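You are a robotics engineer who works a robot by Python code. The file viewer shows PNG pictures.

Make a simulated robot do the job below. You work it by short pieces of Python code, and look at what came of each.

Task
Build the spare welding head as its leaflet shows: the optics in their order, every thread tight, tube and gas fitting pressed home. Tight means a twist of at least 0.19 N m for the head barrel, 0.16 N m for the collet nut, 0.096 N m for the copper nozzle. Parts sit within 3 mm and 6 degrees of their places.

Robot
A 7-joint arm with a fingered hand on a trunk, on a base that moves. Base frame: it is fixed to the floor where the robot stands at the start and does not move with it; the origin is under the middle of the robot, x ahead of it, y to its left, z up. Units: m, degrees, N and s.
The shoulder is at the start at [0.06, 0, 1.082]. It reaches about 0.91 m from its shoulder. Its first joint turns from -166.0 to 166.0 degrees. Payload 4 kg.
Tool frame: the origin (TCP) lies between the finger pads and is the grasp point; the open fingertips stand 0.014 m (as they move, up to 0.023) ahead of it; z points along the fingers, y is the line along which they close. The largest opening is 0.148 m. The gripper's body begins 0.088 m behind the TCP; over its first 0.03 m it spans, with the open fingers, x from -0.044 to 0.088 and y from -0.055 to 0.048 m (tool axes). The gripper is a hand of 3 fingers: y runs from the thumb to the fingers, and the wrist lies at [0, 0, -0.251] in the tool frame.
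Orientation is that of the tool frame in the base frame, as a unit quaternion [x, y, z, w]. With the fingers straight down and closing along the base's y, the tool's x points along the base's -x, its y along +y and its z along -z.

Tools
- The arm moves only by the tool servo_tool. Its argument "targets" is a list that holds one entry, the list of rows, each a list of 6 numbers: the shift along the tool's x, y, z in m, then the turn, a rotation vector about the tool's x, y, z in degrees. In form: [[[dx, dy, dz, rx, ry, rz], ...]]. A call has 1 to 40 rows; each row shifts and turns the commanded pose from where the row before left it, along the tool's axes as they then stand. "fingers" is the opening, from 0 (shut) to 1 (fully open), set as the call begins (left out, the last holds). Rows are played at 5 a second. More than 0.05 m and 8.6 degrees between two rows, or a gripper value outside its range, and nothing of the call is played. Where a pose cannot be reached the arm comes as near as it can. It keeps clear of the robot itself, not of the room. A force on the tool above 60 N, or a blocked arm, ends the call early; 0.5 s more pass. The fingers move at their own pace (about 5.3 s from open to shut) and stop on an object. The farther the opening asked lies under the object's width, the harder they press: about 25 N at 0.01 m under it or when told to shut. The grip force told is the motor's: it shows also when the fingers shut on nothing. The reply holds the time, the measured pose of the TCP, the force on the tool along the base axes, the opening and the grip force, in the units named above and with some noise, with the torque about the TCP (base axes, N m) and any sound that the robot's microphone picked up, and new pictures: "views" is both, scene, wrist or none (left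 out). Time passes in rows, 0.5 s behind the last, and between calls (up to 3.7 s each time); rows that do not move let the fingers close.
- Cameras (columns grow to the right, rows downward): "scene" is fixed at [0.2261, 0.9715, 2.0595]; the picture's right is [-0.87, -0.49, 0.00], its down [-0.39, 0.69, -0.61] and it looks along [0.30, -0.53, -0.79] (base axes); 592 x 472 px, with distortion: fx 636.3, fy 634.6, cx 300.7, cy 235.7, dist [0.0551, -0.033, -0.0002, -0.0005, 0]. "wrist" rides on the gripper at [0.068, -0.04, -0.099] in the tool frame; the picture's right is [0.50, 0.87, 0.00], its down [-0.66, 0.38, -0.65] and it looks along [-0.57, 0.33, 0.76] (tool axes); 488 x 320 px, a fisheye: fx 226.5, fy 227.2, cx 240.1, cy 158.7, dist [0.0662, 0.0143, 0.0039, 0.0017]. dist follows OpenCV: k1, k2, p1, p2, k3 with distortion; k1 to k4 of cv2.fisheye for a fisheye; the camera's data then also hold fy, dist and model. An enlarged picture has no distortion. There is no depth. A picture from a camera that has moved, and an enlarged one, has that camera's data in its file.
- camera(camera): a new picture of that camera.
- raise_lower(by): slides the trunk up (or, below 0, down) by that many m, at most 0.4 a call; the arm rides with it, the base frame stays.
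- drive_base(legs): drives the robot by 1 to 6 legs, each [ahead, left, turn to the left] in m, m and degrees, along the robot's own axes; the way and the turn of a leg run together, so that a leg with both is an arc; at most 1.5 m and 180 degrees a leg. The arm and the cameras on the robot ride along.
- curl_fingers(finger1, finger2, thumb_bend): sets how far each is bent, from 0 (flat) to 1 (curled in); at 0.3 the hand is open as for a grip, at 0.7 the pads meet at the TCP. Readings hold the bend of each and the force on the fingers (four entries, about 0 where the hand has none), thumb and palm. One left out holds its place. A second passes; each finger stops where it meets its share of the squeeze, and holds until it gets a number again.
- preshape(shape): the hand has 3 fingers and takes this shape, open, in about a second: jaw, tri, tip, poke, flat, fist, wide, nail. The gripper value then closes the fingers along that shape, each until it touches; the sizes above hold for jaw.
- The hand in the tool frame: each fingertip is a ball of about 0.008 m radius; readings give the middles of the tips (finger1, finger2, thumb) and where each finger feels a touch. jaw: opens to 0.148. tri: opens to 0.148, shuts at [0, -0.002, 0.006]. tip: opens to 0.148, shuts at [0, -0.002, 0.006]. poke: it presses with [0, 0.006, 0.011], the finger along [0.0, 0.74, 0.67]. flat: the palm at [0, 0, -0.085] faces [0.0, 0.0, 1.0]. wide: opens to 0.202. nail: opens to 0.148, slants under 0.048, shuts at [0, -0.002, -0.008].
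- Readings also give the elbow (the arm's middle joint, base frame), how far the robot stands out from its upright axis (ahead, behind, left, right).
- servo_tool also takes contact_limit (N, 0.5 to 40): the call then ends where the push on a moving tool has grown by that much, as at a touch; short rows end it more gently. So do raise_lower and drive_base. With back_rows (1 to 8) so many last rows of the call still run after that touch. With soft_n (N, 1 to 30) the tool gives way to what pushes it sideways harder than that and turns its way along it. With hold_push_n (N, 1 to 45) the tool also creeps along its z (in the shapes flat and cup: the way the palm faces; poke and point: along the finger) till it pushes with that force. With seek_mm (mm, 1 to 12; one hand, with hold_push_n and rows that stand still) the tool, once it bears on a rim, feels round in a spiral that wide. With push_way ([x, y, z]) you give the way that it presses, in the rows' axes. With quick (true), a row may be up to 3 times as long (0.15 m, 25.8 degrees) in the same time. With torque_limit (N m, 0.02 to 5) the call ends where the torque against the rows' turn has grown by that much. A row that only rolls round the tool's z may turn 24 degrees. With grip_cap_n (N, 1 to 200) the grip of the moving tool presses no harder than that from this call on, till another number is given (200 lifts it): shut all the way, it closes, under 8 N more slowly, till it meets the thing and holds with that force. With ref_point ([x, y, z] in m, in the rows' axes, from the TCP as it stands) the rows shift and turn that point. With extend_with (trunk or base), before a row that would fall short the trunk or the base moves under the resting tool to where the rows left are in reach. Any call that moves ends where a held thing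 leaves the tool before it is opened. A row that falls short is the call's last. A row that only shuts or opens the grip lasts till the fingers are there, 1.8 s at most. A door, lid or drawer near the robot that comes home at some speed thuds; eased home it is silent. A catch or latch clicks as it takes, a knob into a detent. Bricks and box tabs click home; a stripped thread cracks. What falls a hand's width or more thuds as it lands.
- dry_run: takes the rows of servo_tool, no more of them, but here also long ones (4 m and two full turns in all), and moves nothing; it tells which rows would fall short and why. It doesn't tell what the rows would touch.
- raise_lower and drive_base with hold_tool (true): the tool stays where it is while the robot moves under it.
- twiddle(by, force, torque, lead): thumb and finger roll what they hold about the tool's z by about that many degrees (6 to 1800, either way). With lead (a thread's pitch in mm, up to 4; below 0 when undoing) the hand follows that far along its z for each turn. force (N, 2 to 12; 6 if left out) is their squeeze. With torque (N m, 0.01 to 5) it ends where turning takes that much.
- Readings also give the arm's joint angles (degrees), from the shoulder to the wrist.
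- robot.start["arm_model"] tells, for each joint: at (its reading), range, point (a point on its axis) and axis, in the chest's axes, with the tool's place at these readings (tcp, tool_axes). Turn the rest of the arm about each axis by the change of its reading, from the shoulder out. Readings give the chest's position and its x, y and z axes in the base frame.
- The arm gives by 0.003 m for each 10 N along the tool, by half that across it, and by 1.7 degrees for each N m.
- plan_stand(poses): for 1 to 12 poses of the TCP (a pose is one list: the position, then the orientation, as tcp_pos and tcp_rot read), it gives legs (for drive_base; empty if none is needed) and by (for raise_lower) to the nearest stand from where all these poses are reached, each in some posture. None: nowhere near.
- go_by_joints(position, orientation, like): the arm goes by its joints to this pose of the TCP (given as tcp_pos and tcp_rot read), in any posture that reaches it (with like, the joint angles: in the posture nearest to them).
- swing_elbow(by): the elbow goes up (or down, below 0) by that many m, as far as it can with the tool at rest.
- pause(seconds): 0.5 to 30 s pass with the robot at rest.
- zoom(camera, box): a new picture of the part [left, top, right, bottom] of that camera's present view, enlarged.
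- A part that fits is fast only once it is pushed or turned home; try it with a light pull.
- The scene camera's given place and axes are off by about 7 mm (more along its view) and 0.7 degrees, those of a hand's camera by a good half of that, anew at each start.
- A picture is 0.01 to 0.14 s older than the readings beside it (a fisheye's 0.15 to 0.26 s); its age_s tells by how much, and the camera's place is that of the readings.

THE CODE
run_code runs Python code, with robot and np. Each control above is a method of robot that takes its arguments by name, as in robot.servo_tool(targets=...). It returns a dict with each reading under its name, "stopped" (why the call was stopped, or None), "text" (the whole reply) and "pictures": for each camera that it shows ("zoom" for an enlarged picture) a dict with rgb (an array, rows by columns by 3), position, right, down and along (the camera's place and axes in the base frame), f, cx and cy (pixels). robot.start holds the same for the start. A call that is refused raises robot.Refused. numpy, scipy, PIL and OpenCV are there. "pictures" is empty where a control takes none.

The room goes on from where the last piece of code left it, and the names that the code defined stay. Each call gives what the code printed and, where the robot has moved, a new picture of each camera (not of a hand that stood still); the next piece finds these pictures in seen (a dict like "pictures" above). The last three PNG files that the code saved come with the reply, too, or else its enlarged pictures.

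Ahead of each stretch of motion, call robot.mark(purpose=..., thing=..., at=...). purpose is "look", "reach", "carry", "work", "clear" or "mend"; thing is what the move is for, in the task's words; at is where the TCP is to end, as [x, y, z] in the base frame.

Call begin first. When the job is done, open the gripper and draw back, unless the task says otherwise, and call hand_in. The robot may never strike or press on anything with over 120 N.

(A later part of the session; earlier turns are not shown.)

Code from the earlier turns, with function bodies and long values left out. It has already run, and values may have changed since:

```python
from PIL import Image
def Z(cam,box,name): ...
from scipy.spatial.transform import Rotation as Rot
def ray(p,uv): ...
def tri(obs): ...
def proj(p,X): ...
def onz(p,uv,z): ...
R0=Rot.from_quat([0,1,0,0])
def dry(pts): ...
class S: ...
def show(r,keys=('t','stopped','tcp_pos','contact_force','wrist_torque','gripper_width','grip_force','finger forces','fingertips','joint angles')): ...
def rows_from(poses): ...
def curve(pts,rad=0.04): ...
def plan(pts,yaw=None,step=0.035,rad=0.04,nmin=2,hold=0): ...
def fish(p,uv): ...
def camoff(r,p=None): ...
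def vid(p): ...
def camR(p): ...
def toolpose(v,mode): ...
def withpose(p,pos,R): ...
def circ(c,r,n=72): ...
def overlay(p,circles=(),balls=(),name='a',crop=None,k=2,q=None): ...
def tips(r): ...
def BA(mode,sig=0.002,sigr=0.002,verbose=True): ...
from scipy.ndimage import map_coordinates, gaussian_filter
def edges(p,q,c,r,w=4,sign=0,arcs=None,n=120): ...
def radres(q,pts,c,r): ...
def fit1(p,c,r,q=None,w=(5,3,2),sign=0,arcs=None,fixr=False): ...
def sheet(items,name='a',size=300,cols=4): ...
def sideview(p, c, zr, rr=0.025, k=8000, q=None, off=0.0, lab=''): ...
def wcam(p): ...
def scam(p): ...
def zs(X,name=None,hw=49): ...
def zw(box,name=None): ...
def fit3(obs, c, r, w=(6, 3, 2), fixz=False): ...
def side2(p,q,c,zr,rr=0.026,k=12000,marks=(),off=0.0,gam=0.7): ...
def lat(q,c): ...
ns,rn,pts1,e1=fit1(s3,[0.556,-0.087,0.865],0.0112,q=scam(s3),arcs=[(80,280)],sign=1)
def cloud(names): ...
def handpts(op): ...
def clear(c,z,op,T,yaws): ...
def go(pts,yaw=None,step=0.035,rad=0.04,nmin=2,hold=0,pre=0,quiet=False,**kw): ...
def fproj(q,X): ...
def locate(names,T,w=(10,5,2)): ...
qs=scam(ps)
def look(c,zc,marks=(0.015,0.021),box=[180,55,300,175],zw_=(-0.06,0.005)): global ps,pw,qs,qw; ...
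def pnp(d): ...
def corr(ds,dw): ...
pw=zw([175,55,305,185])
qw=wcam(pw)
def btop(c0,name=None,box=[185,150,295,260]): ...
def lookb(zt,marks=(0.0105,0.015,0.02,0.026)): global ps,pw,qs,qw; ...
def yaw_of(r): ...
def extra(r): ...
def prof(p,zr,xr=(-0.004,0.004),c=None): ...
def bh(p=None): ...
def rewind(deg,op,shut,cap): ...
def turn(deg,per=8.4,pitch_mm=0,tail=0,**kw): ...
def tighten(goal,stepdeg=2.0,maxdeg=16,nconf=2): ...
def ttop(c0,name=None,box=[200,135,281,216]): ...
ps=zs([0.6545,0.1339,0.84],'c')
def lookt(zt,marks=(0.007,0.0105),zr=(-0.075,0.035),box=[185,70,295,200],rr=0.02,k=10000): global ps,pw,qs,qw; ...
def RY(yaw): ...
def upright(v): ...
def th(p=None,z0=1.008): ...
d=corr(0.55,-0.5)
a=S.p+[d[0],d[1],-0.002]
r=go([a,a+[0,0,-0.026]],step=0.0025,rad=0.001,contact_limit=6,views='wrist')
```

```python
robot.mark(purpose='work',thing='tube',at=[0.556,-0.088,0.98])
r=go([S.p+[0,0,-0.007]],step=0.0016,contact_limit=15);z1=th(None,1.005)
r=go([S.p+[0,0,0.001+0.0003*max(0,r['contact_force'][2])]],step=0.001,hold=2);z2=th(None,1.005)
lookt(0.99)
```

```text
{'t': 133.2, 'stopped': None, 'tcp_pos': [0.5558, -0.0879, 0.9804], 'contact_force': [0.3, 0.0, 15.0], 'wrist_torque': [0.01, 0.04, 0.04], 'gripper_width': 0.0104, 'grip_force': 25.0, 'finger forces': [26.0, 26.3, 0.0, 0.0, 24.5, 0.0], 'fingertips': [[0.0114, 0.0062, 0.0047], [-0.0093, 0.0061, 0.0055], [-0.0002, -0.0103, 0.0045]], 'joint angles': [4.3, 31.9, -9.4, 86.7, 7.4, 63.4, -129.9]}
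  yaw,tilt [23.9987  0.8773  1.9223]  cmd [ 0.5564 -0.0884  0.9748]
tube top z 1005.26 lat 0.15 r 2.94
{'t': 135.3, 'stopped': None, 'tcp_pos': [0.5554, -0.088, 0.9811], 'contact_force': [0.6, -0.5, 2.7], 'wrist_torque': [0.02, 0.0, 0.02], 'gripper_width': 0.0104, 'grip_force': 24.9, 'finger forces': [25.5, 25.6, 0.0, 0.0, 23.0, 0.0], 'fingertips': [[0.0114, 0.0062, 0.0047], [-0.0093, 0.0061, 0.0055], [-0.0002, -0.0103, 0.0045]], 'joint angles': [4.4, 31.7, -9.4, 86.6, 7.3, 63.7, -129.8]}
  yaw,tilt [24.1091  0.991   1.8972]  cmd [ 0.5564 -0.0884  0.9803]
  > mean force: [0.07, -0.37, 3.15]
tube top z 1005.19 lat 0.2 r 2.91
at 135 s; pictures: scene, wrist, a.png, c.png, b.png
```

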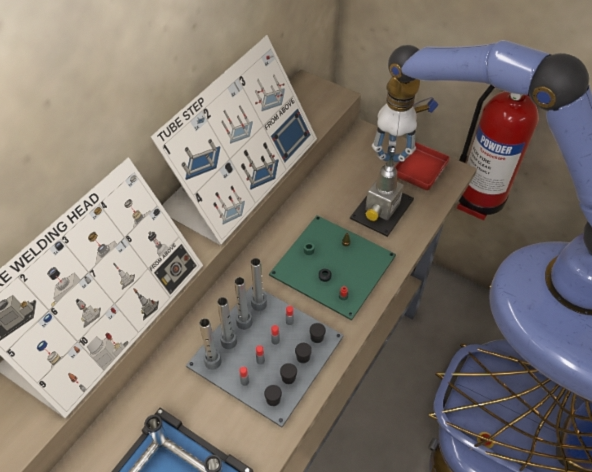

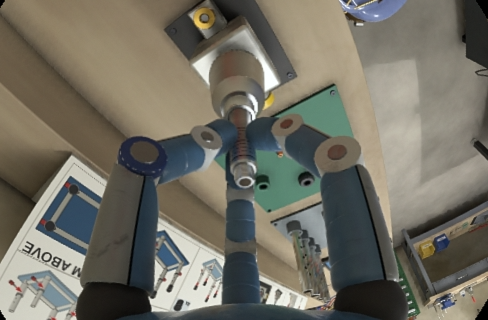

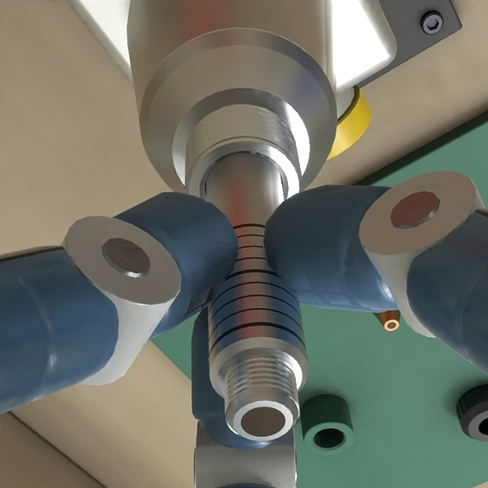

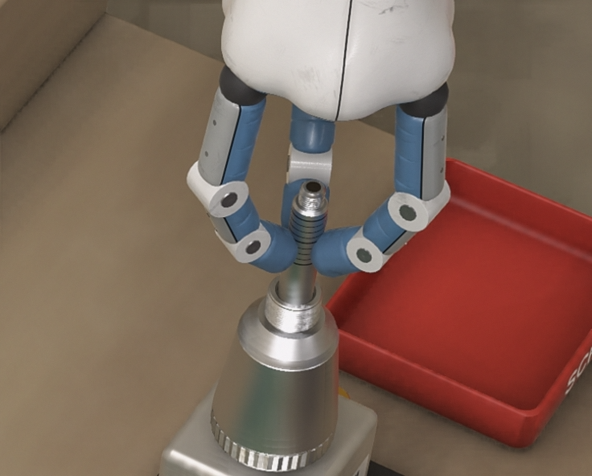

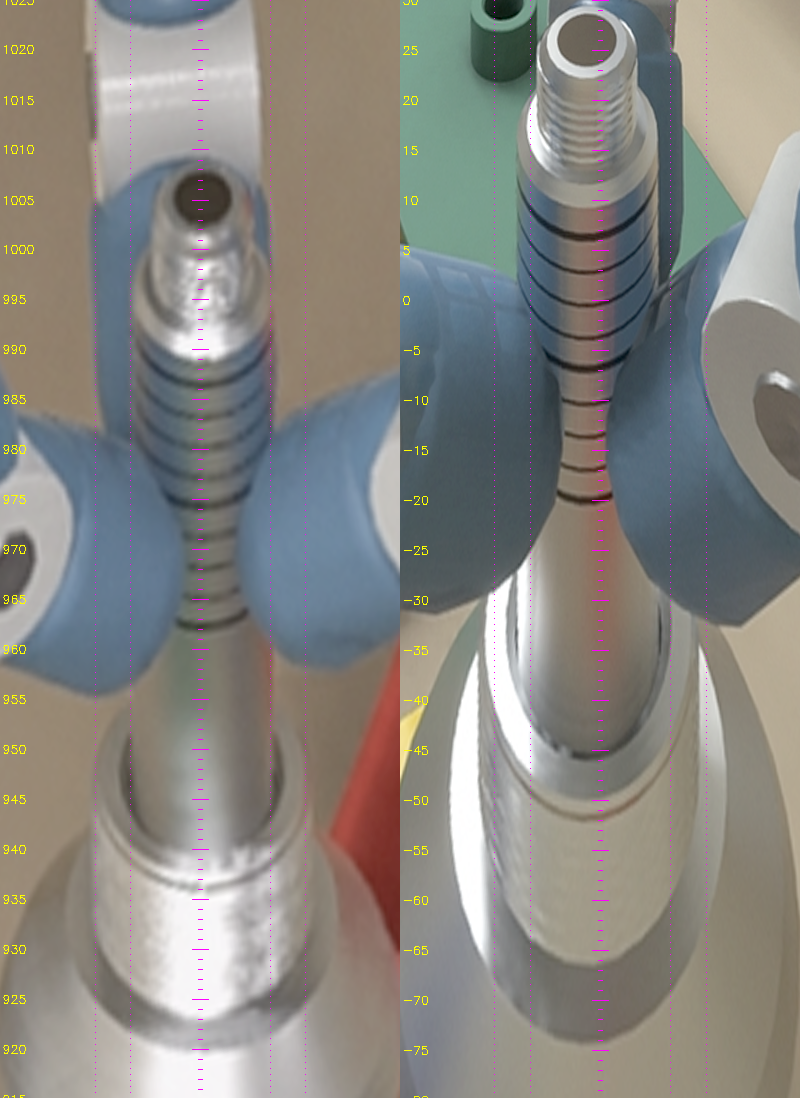

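```python
r=go([S.p+[0,0,0.0026]],step=0.0015,hold=2);z2=th(None,1.005)
```

```text
{'t': 136.4, 'stopped': None, 'tcp_pos': [0.5556, -0.0882, 0.9814], 'contact_force': [-0.3, 2.1, -1.7], 'wrist_torque': [0.01, 0.02, 0.0], 'gripper_width': 0.0103, 'grip_force': 25.3, 'finger forces': [25.3, 25.3, 0.0, 0.0, 20.8, 0.0], 'fingertips': [[0.0114, 0.0062, 0.0047], [-0.0093, 0.0061, 0.0055], [-0.0002, -0.0103, 0.0045]], 'joint angles': [4.4, 31.8, -9.3, 86.4, 7.3, 63.9, -129.8]}
  yaw,tilt [24.106   1.1269  1.9853]  cmd [ 0.5564 -0.0884  0.9829]
  > mean force: [-1.2, 1.24, -1.96]
tube top z 1005.31 lat 0.13 r 2.93
at 136 s; pictures: scene, wrist, 251_zoom.png
```

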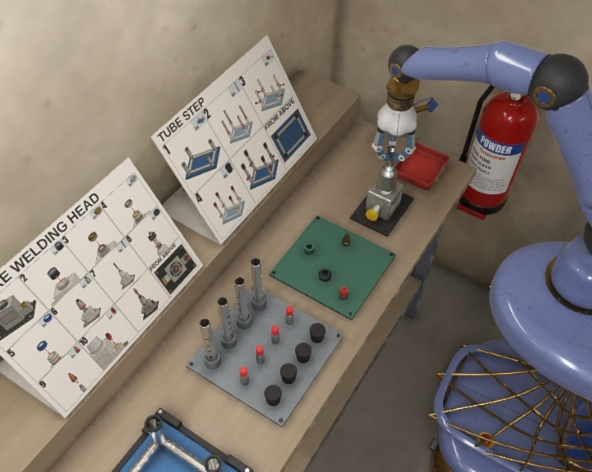

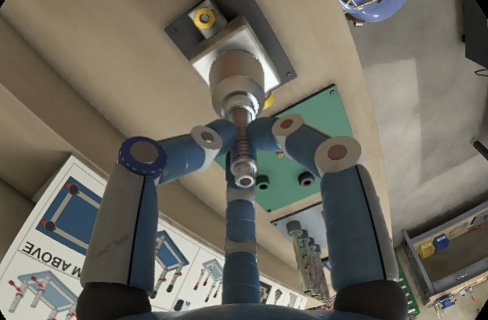

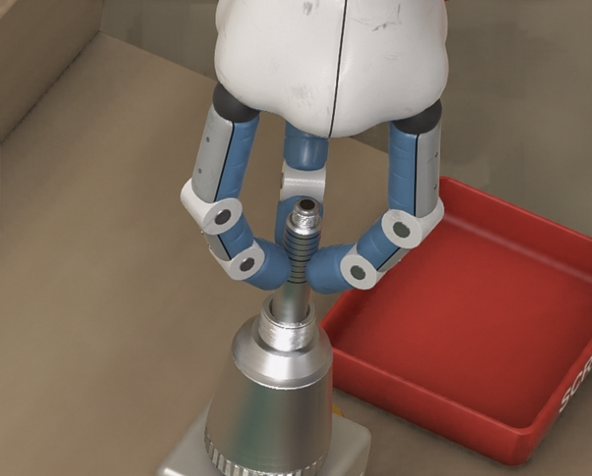

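```python
robot.mark(purpose='clear',thing='tube',at=list(map(float,S.p)))
r=robot.servo_tool(targets=[[[0]*6]],fingers=0.19)
robot.mark(purpose='reach',thing='collet nut',at=[0.584,0.181,0.803])
r=go([[S.p[0],S.p[1],1.05],[0.5838,0.1808,1.0],[0.5838,0.1808,0.848]],yaw=30,rad=0.025,fingers=0.28,hold=2,views='wrist')
ps=zs([0.5843,0.1822,0.83],'b')
```

```text
{'t': 141.9, 'stopped': None, 'tcp_pos': [0.5845, 0.181, 0.8464], 'contact_force': [0.1, -0.6, -0.7], 'wrist_torque': [0.04, 0.02, -0.01], 'gripper_width': 0.0414, 'grip_force': 0.0, 'finger forces': [0.0, 0.1, 0.0, 0.0, 0.0, 0.1], 'fingertips': [[0.0256, 0.0135, 0.0061], [-0.0258, 0.0136, 0.0056], [0.0002, -0.0292, 0.0066]], 'joint angles': [-20.3, 49.6, -2.2, 79.7, 2.3, 50.5, -102.2]}
  yaw,tilt [29.6565 -0.1922  0.1694]  cmd [0.5838 0.1808 0.848 ]
  > mean force: [0.26, 0.38, -0.58]
at 142 s; pictures: scene, wrist, b.png
```

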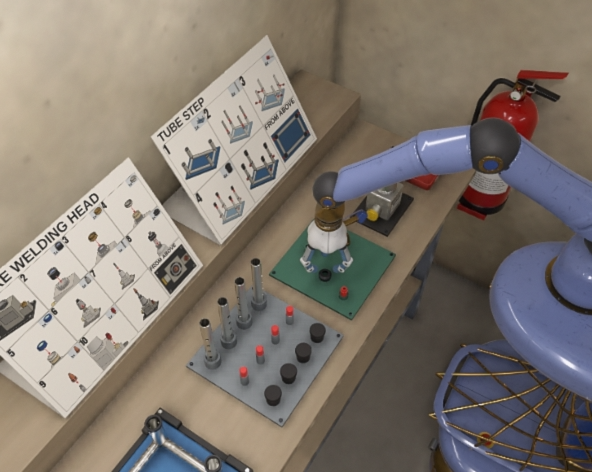

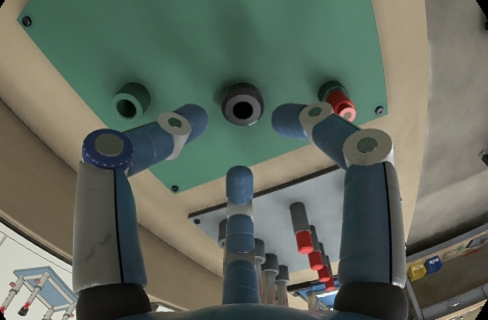

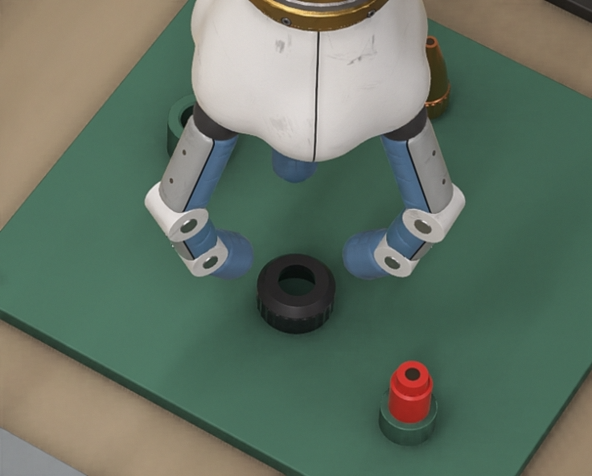

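```python
T=pnp({'A':(27,21.5),'C':(379.5,110),'D':(175,189),'nut':(242.5,109.5),'fit':(347,114.5)})
T2=locate(['nut','fit'],T,w=(7,4,2));T=(T+T2)/2
d=np.array([0.5845,0.1822,0.8024])-T;print(d)
assert np.abs(d[:2]).max()<0.004 and -0.047<d[2]<-0.040
a=S.p+[d[0],d[1],-0.012]
r=go([a,S.p+d],step=0.008,rad=0.006,contact_limit=3.5)
def nhole(c0,name=None,box=[190,95,290,195]):
    p=zw(box);q=wcam(p);c,rr,pts,e=fit1(p,c0,0.0074,q=q,w=(20,8,2),sign=1);k=0.0074/rr;X=q['position']+(c-q['position'])*k;print('nut hole',c,round(rr*1000,3),len(pts),round(e,2),'by size',X)
    if name: overlay(p,[(c,rr)],[],name,q=q,k=1)
    return X
c0=nhole([0,0,0.0015],'b')
```

```text
pnp [0.5864 0.1812 0.8469] [-0.4 -0.8 -0.6  0.1  0.3 -0.6  0.5  0.4 -0.2  0.5]
  nut TCP [0.5861 0.1808 0.8469] r 7.47 117 0.01
  fit TCP [0.5867 0.1805 0.8469] r 3.0 96 0.01
TCP [0.5865 0.1815 0.8456] res mm [0.03, 0.03]  true-cmd [ 0.0027  0.0007 -0.0024]
[-0.0019  0.0009 -0.0439]
{'t': 144.2, 'stopped': None, 'tcp_pos': [0.5823, 0.1824, 0.803], 'contact_force': [0.0, 0.4, -0.4], 'wrist_torque': [0.0, 0.03, -0.01], 'gripper_width': 0.0414, 'grip_force': 0.1, 'finger forces': [0.0, 0.0, 0.1, 0.1, 0.0, 0.1], 'fingertips': [[0.0256, 0.0135, 0.0061], [-0.0258, 0.0136, 0.0056], [0.0002, -0.0292, 0.0066]], 'joint angles': [-21.3, 53.9, -3.3, 80.1, 3.9, 46.0, -103.1]}
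  yaw,tilt [29.6565 -0.1922  0.1694]  cmd [0.5819 0.1817 0.8041]
nut hole [-0.0004 -0.0023  0.0015] 7.236 119 0.02 by size [ 0.0005 -0.0008 -0.0007]
at 144 s; pictures: scene, wrist, a.png, b.png
```

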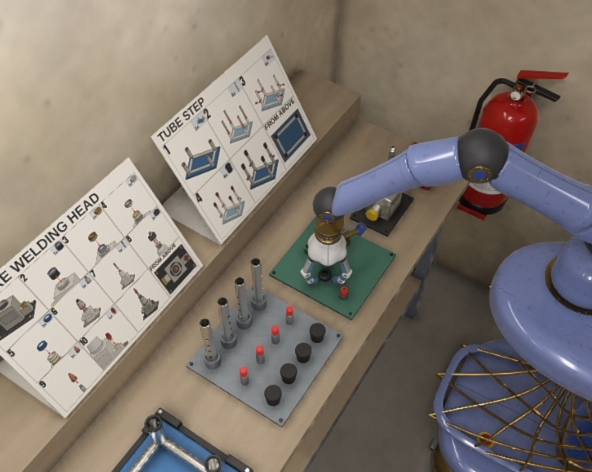

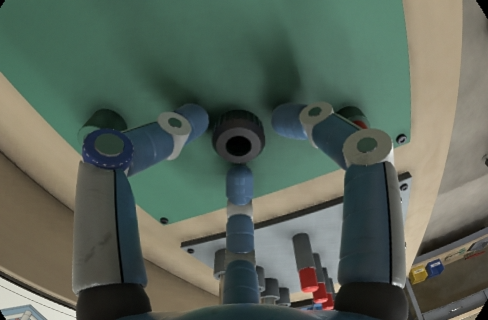

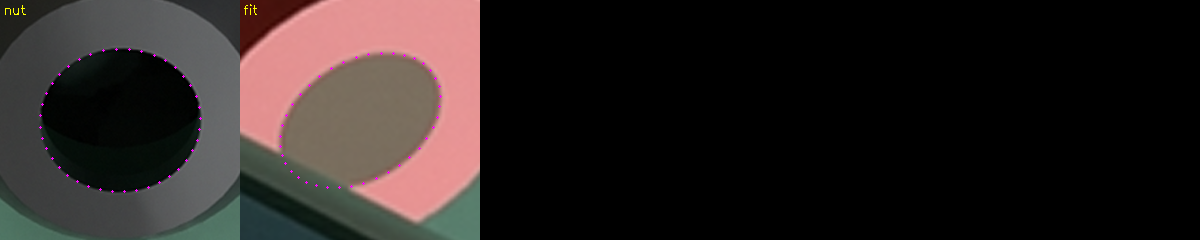

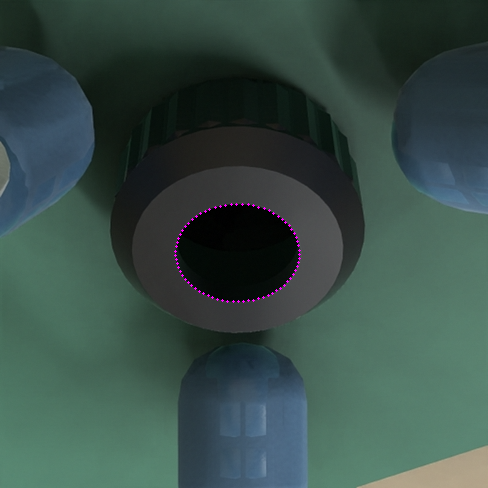

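```python
T=pnp({'C':(402,139),'D':(164,221),'nut':(239,145.5)})
dz=float(np.clip(0.8022-(T[2]+0.8046)/2,-0.0025,0));print(dz)
if dz<-0.0007: r=go([S.p+[0.0003,-0.0006,dz]],step=0.002,contact_limit=3)
r=robot.servo_tool(targets=[[[0]*6]*2],fingers=0.1,grip_cap_n=12);show(r);print(r.get('touch'))
c1=nhole(c0,'b');ps=zs([0.5843,0.1822,0.81],'c')
```

```text
pnp [0.5842 0.1833 0.8047] [-0.1 -0.3  0.1  0.3  0.   0.1]
-0.002465581593062316
{'t': 145.3, 'stopped': "stopped in row 2: the force on the tool changed by as much as was asked; the commanded pose now lies on the row's line, as far along as the tool got", 'tcp_pos': [0.5823, 0.1823, 0.8026], 'contact_force': [0.4, 0.3, 0.2], 'wrist_torque': [0.06, -0.01, 0.02], 'gripper_width': 0.0418, 'grip_force': 0.1, 'finger forces': [0.1, 1.1, 0.0, 0.0, 0.1, 0.0], 'fingertips': [[0.0256, 0.0135, 0.0061], [-0.0258, 0.0136, 0.0056], [0.0002, -0.0292, 0.0066]], 'joint angles': [-21.2, 53.9, -3.3, 80.1, 3.9, 45.9, -103.1]}
  yaw,tilt [29.6565 -0.1922  0.1694]  cmd [0.582  0.1815 0.8033]
  > stopped in row 2: the force on the tool changed by as much as was asked; the commanded pose now lies on the row's line, as far along as the tool got
{'t': 146.5, 'stopped': None, 'tcp_pos': [0.5819, 0.1814, 0.8017], 'contact_force': [-0.8, 1.0, 0.1], 'wrist_torque': [0.02, 0.01, 0.0], 'gripper_width': 0.0286, 'grip_force': 12.0, 'finger forces': [9.3, 9.2, 0.1, 0.1, 9.0, 0.0], 'fingertips': [[0.0175, 0.0116, 0.0053], [-0.0181, 0.0093, 0.0055], [0.0001, -0.0206, 0.0051]], 'joint angles': [-21.2, 54.0, -3.3, 80.1, 3.9, 45.9, -103.1]}
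  yaw,tilt [29.6565 -0.1922  0.1694]  cmd [0.582  0.1815 0.8033]
[[0.0127, 0.009, 0.0055], [-0.0142, 0.0072, 0.0048], [0.001, -0.0149, 0.0048]]
nut hole [ 0.0006  0.002  -0.0007] 6.558 60 0.67 by size [ 0.0058  0.0111 -0.0136]
at 147 s; pictures: scene, wrist, b.png, c.png
```

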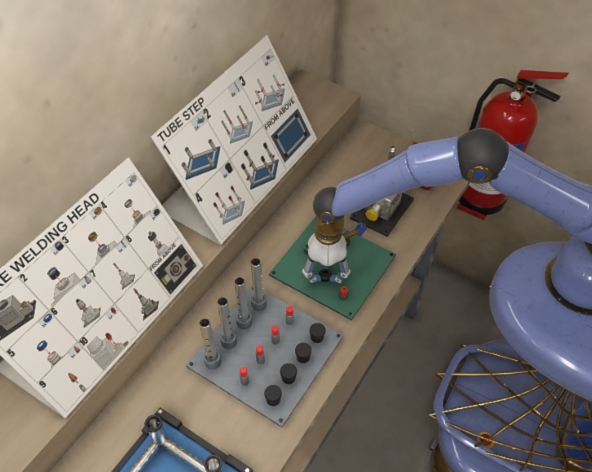

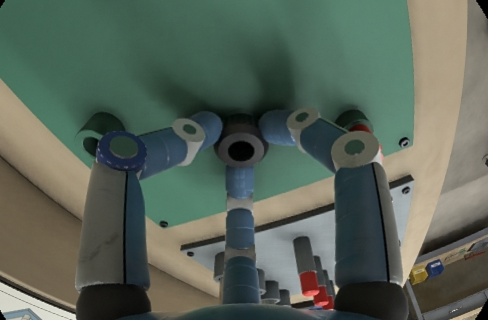

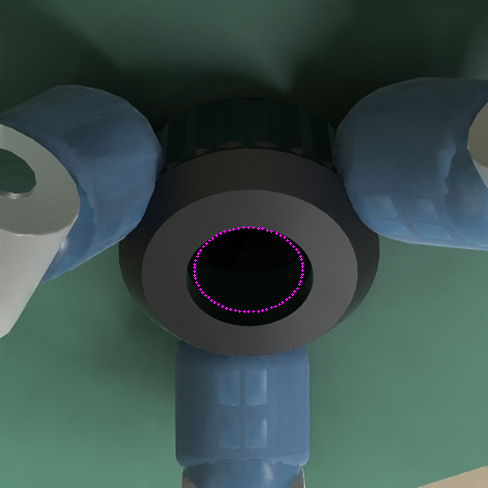

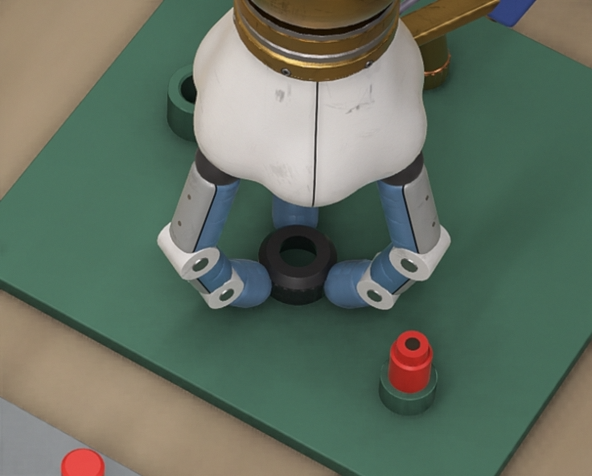

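```python
c1=nhole([0.0,0.0005,0.0015],None)
robot.mark(purpose='carry',thing='collet nut',at=[0.555,-0.087,0.952])
r=go([[S.p[0],S.p[1],0.96],[0.5555,-0.03,1.047],[0.5555,-0.0875,1.047],[0.5555,-0.0875,1.026]],yaw=28,rad=0.05,hold=3,views='wrist')
c1=nhole(c1,None)
lookt(1.024,marks=(0.007,0.0155),zr=(-0.06,0.025),box=[185,70,295,180])
```

```text
nut hole [0.0002 0.0015 0.0015] 7.552 118 0.02 by size [-0.0006  0.0001  0.0035]
{'t': 151.0, 'stopped': None, 'tcp_pos': [0.5529, -0.0868, 1.0246], 'contact_force': [0.4, -0.9, -0.6], 'wrist_torque': [0.0, 0.01, 0.01], 'gripper_width': 0.0289, 'grip_force': 11.8, 'finger forces': [9.8, 9.0, 0.0, 0.0, 9.8, 0.1], 'fingertips': [[0.0197, 0.0104, 0.0053], [-0.0181, 0.0093, 0.0055], [0.0001, -0.0206, 0.0051]], 'joint angles': [4.6, 27.7, -7.6, 84.8, 3.7, 67.6, -130.4]}
  yaw,tilt [27.7667 -0.055  -0.2224]  cmd [ 0.5555 -0.0875  1.026 ]
  > mean force: [-0.05, -0.15, 0.01]
nut hole [-0.0008 -0.0004  0.0035] 7.429 70 0.01 by size [-0.0009 -0.0006  0.0039]
at 151 s; pictures: scene, wrist, a.png, c.png, b.png
```

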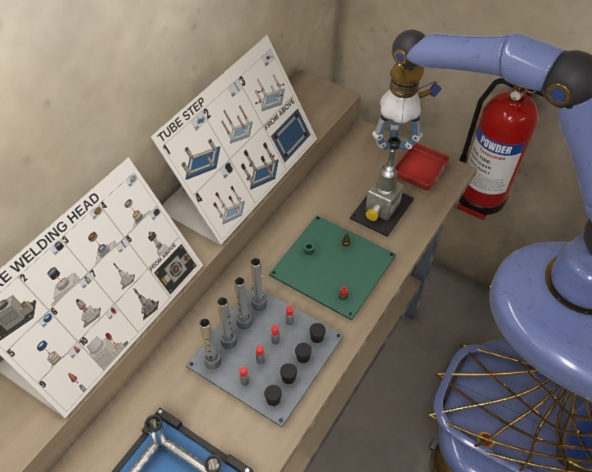

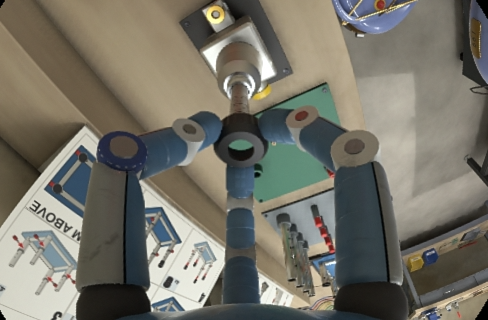

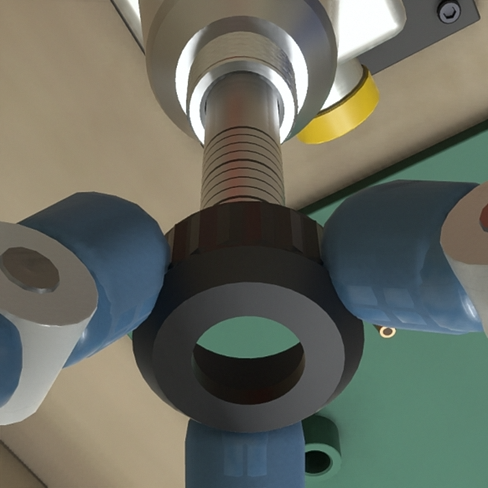

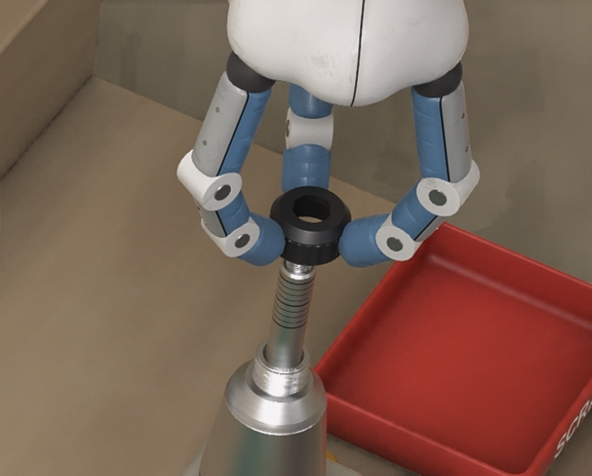

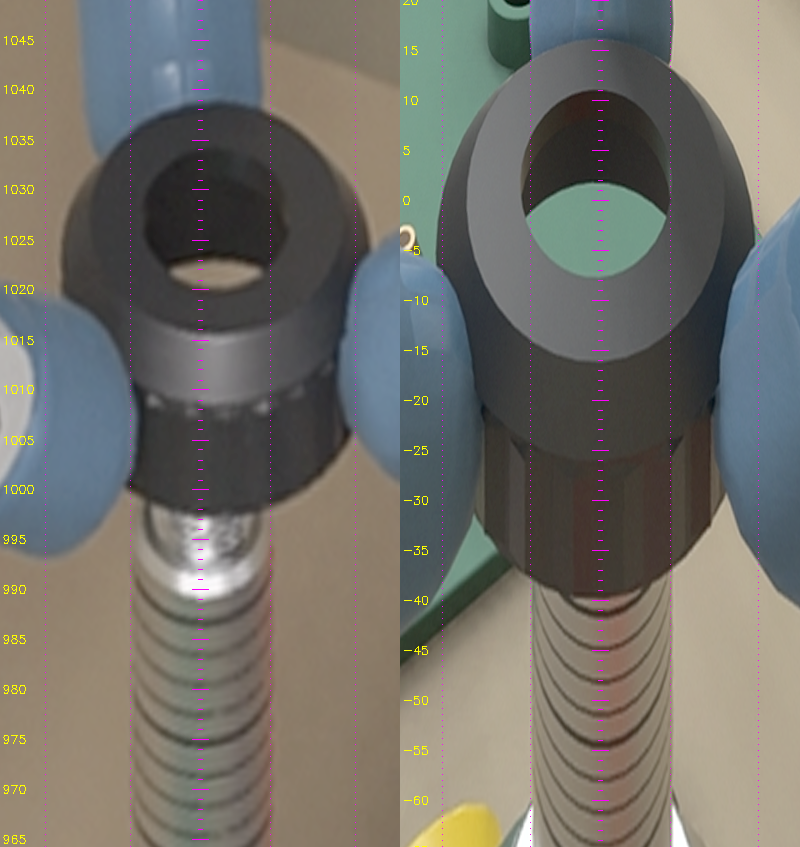

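```python
d=corr(-1.4,0.7);a=S.p+[d[0],d[1],-0.004]
r=go([a,a+[0,0,-0.019]],step=0.004,rad=0.002,contact_limit=3,hold=1,views='wrist')
lookt(1.002,marks=(0.007,0.0155),zr=(-0.06,0.025),box=[185,70,295,180])
```

```text
corr [0.0013 0.0007]
{'t': 153.1, 'stopped': None, 'tcp_pos': [0.5552, -0.0887, 1.0016], 'contact_force': [0.4, -0.5, -0.2], 'wrist_torque': [-0.01, 0.0, -0.04], 'gripper_width': 0.029, 'grip_force': 12.0, 'finger forces': [10.0, 9.7, 0.0, 0.0, 9.8, 0.0], 'fingertips': [[0.0176, 0.0107, 0.0041], [-0.0181, 0.0093, 0.0055], [0.0001, -0.0206, 0.0051]], 'joint angles': [4.8, 29.2, -7.3, 86.7, 3.8, 64.2, -130.5]}
  yaw,tilt [27.7667 -0.055  -0.2224]  cmd [ 0.5568 -0.0868  1.003 ]
at 153 s; pictures: scene, wrist, a.png, c.png, b.png
```

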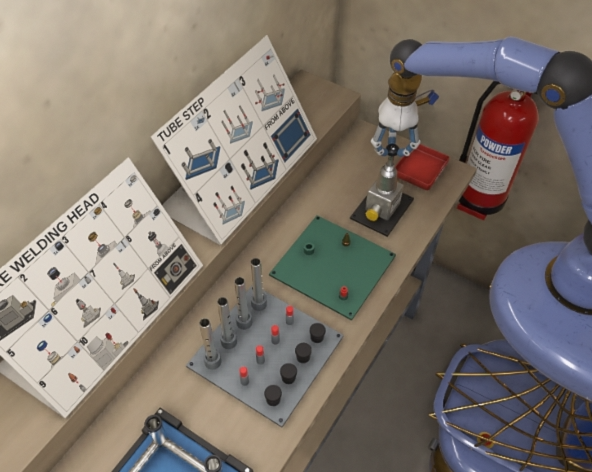

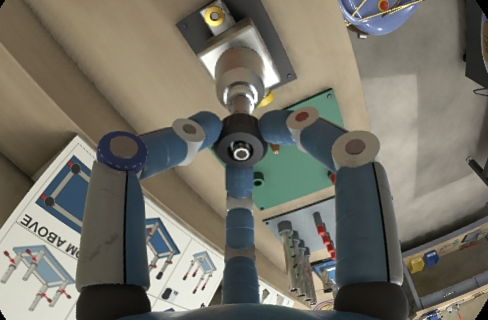

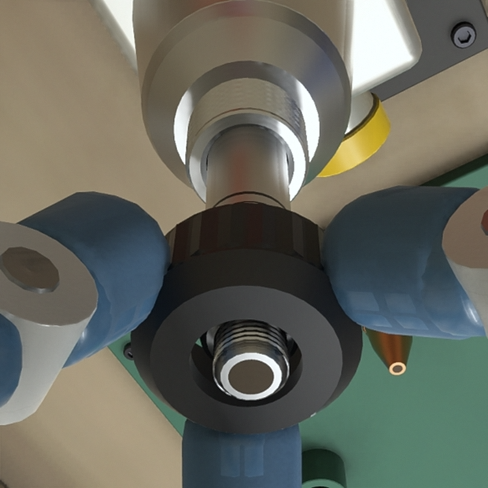

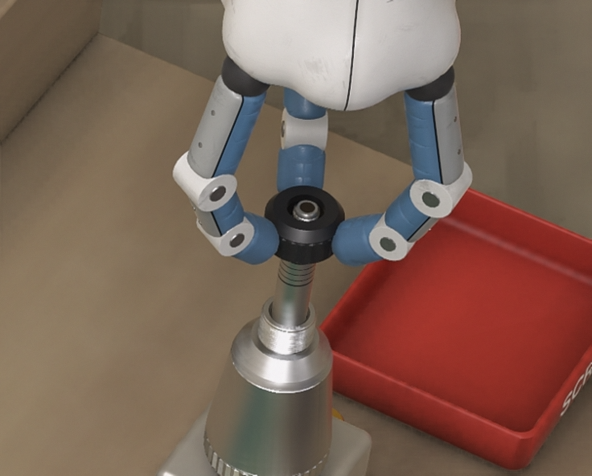

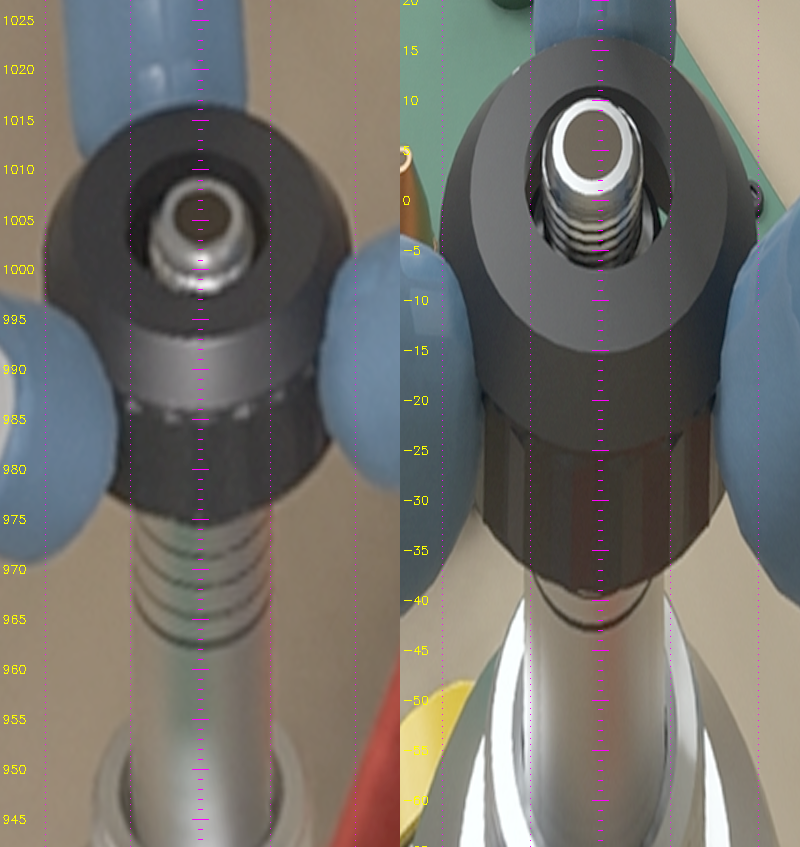

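```python
d=corr(0.4,-0.55);a=S.p+[d[0],d[1],-0.0015]
r=go([a,a+[0,0,-0.053]],step=0.004,rad=0.001,contact_limit=3,views='wrist')
lookt(r['tcp_pos'][2],marks=(0.007,0.0155),zr=(-0.045,0.06),box=[175,90,305,240])
```

```text
corr [-0.0005  0.0002]
{'t': 157.1, 'stopped': "stopped in row 17: the force on the tool changed by as much as was asked; the commanded pose now lies on the row's line, as far along as the tool got", 'tcp_pos': [0.5552, -0.086, 0.9531], 'contact_force': [0.9, 0.1, 3.2], 'wrist_torque': [0.01, -0.03, -0.01], 'gripper_width': 0.0289, 'grip_force': 12.1, 'finger forces': [9.3, 9.6, 0.0, 0.0, 9.8, 0.0], 'fingertips': [[0.0179, 0.01, 0.0046], [-0.0181, 0.0093, 0.0055], [0.0001, -0.0206, 0.0051]], 'joint angles': [3.9, 32.5, -8.4, 90.6, 5.2, 57.2, -131.5]}
  yaw,tilt [27.7667 -0.055  -0.2224]  cmd [ 0.5563 -0.0866  0.9536]
  > stopped in row 17: the force on the tool changed by as much as was asked; the commanded pose now lies on the row's line, as far along as the tool got
at 157 s; pictures: scene, wrist, a.png, c.png, b.png
```

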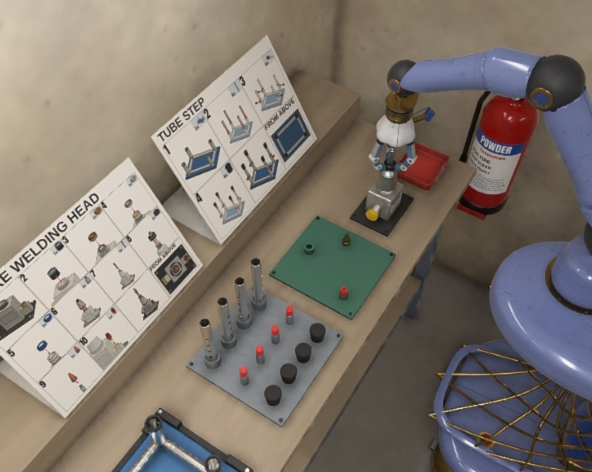

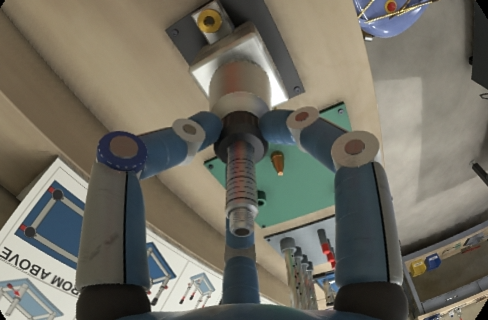

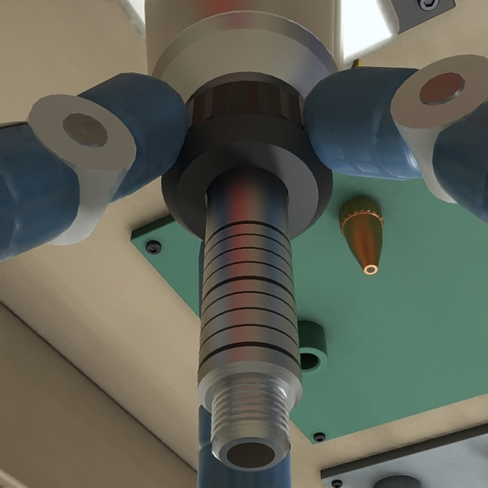

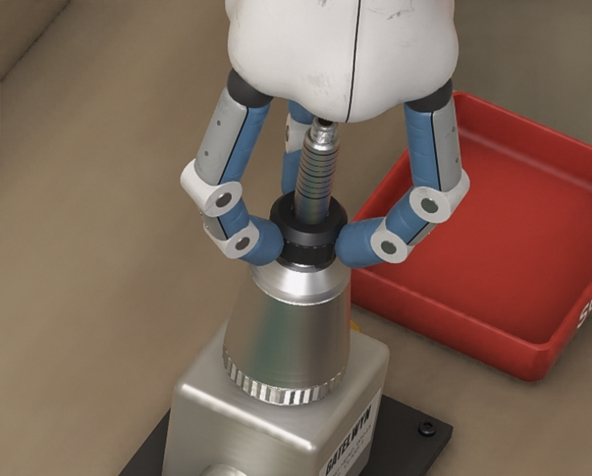

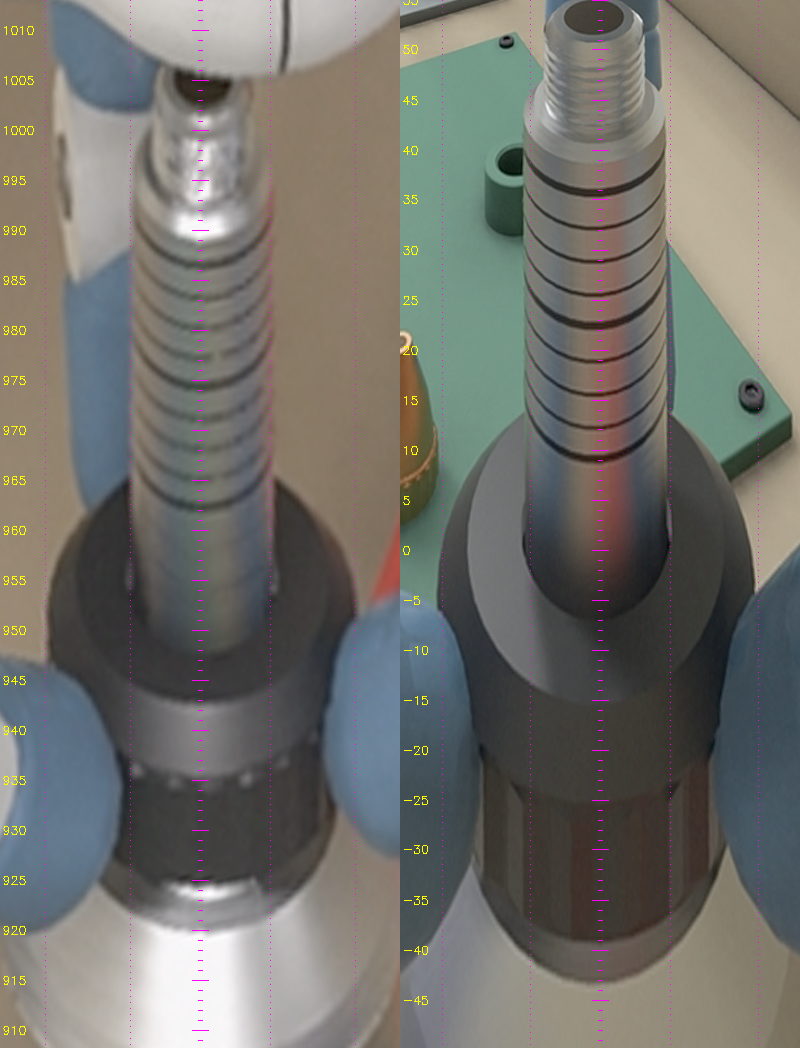

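```python
def nh(p=None):
    p=p or zs([0.556,-0.087,0.94]);z,v=prof(p,(0.936,0.946),(-0.001,0.004));g=np.gradient(gaussian_filter(v,3));print('nut edge',round(1000*z[np.argmin(g)],2))
nh(ps);print(r["joints allow a turn about the tool's z of"])
robot.mark(purpose='work',thing='collet nut',at=[0.555,-0.087,0.95])
r=turn(324,per=13.5,hold_push_n=2.5,torque_limit=0.12,views='wrist')
lookt(0.953,marks=(0.007,0.0155),zr=(-0.045,0.06),box=[175,90,305,240]);nh(ps)
```

```text
nut edge 942.8
[340.0, -90.0]
{'t': 162.3, 'stopped': None, 'tcp_pos': [0.5551, -0.0862, 0.9523], 'contact_force': [2.0, 0.8, 1.1], 'wrist_torque': [-0.02, -0.02, 0.01], 'gripper_width': 0.0292, 'grip_force': 12.2, 'finger forces': [8.8, 9.5, 0.0, 0.0, 11.3, 0.0], 'fingertips': [[0.0179, 0.01, 0.0046], [-0.0176, 0.0088, 0.0055], [-0.0004, -0.0213, 0.0053]], 'joint angles': [-32.5, 52.8, -69.3, 91.3, 51.6, 72.6, 160.7]}
  yaw,tilt [63.598  -0.5103  0.0467]  cmd [ 0.5563 -0.0866  0.9523]
nut edge 941.85
at 162 s; pictures: scene, wrist, a.png, c.png, b.png
```

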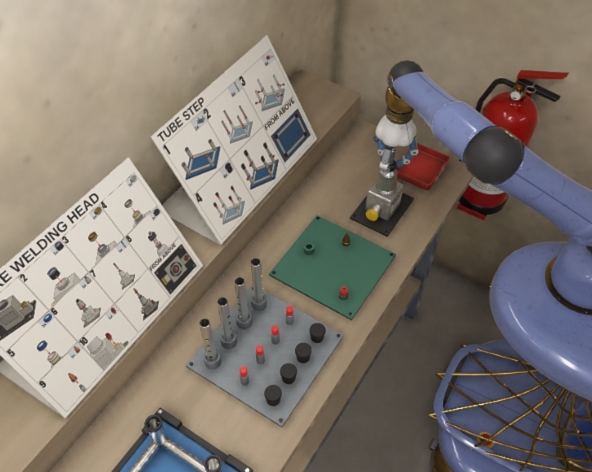

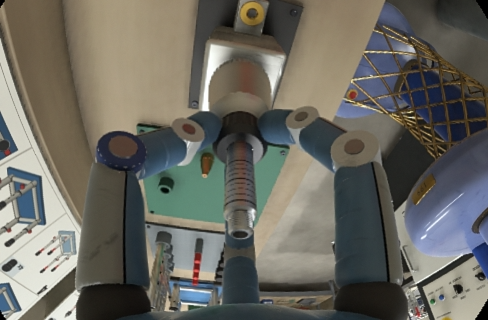

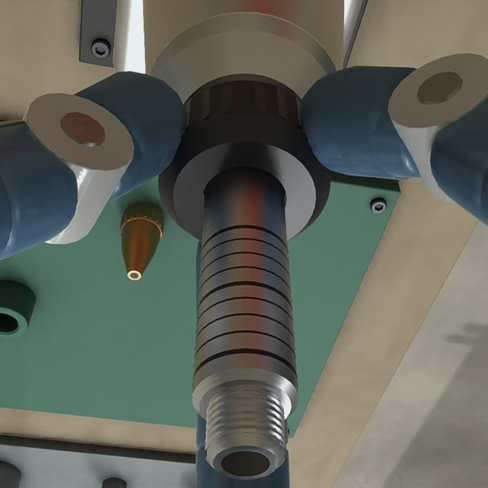

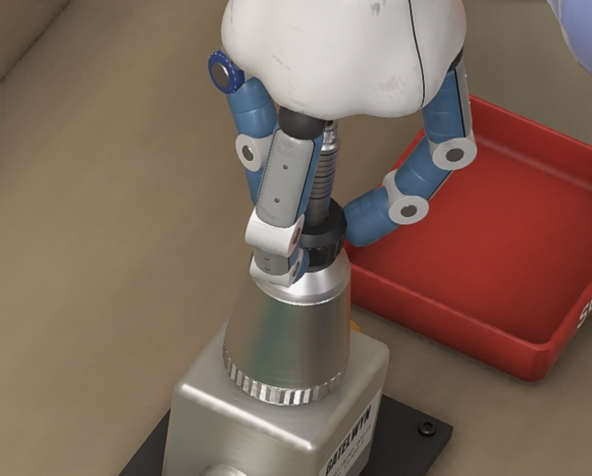

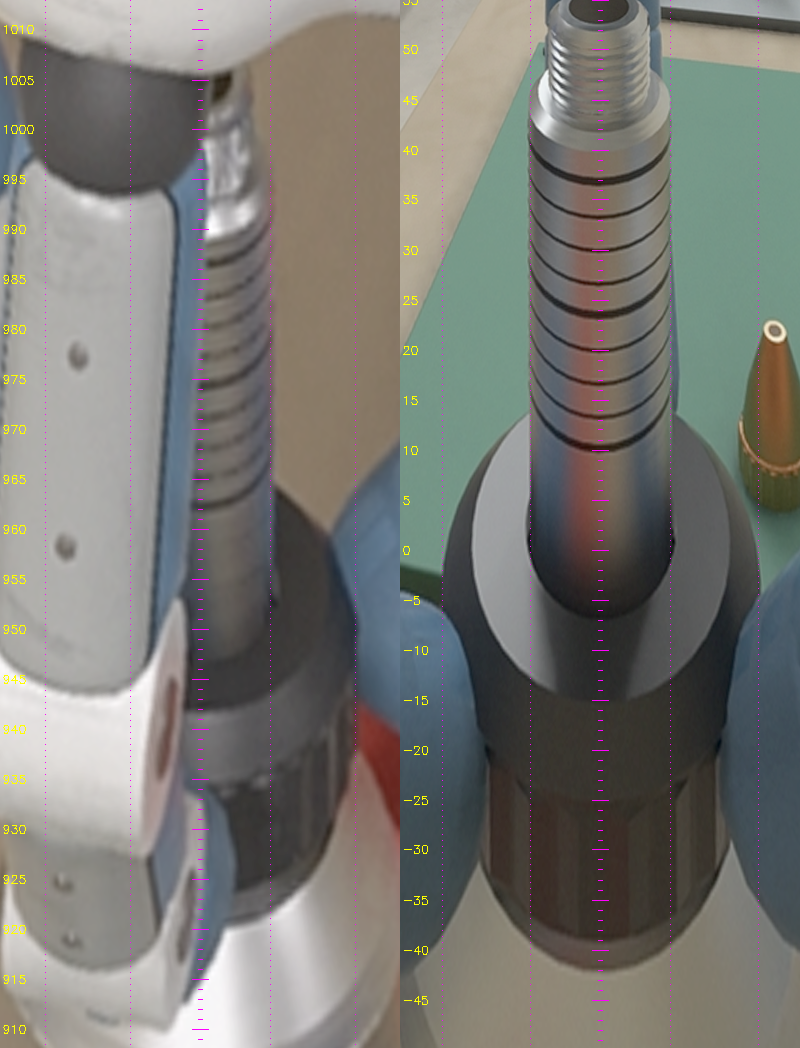

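```python
r=rewind(324,0.275,0.1,16);nh();S.p[2]=r['tcp_pos'][2]
r=turn(324,pitch_mm=1.25,torque_limit=0.12,views='wrist')
lookt(0.953,marks=(0.007,0.0155),zr=(-0.045,0.06),box=[175,90,305,240]);nh(ps)
```

```text
{'t': 168.9, 'stopped': None, 'tcp_pos': [0.5542, -0.0861, 0.9504], 'contact_force': [-0.4, 0.6, 0.0], 'wrist_torque': [-0.02, 0.03, 0.04], 'gripper_width': 0.0277, 'grip_force': 16.3, 'finger forces': [13.6, 12.4, 0.0, 0.0, 12.7, 0.1], 'fingertips': [[0.0181, 0.0101, 0.0054], [-0.0172, 0.0112, 0.0045], [-0.0008, -0.0201, 0.0047]], 'joint angles': [10.4, 32.4, 0.8, 91.0, -0.8, 56.6, -127.3]}
  yaw,tilt [28.0169 -0.0277 -0.1112]  cmd [ 0.5563 -0.0866  0.9523]
  > mean force: [-0.37, 0.25, 0.0]
[340.0, -90.0] [0.2691, -0.0362, 1.3458]
nut edge 941.95
{'t': 177.1, 'stopped': None, 'tcp_pos': [0.5534, -0.0867, 0.9507], 'contact_force': [-2.6, 0.7, -2.7], 'wrist_torque': [0.0, 0.06, 0.04], 'gripper_width': 0.0271, 'grip_force': 15.9, 'finger forces': [14.9, 14.1, 0.1, 0.0, 11.5, 0.0], 'fingertips': [[0.0171, 0.0092, 0.0066], [-0.0183, 0.0099, 0.0062], [-0.0008, -0.0201, 0.0047]], 'joint angles': [-32.2, 53.4, -69.2, 90.7, 51.6, 73.0, 160.9]}
  yaw,tilt [63.5003  0.1578  0.0372]  cmd [ 0.5563 -0.0866  0.9493]
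nut edge 941.05
at 177 s; pictures: scene, wrist, a.png, c.png, b.png
```

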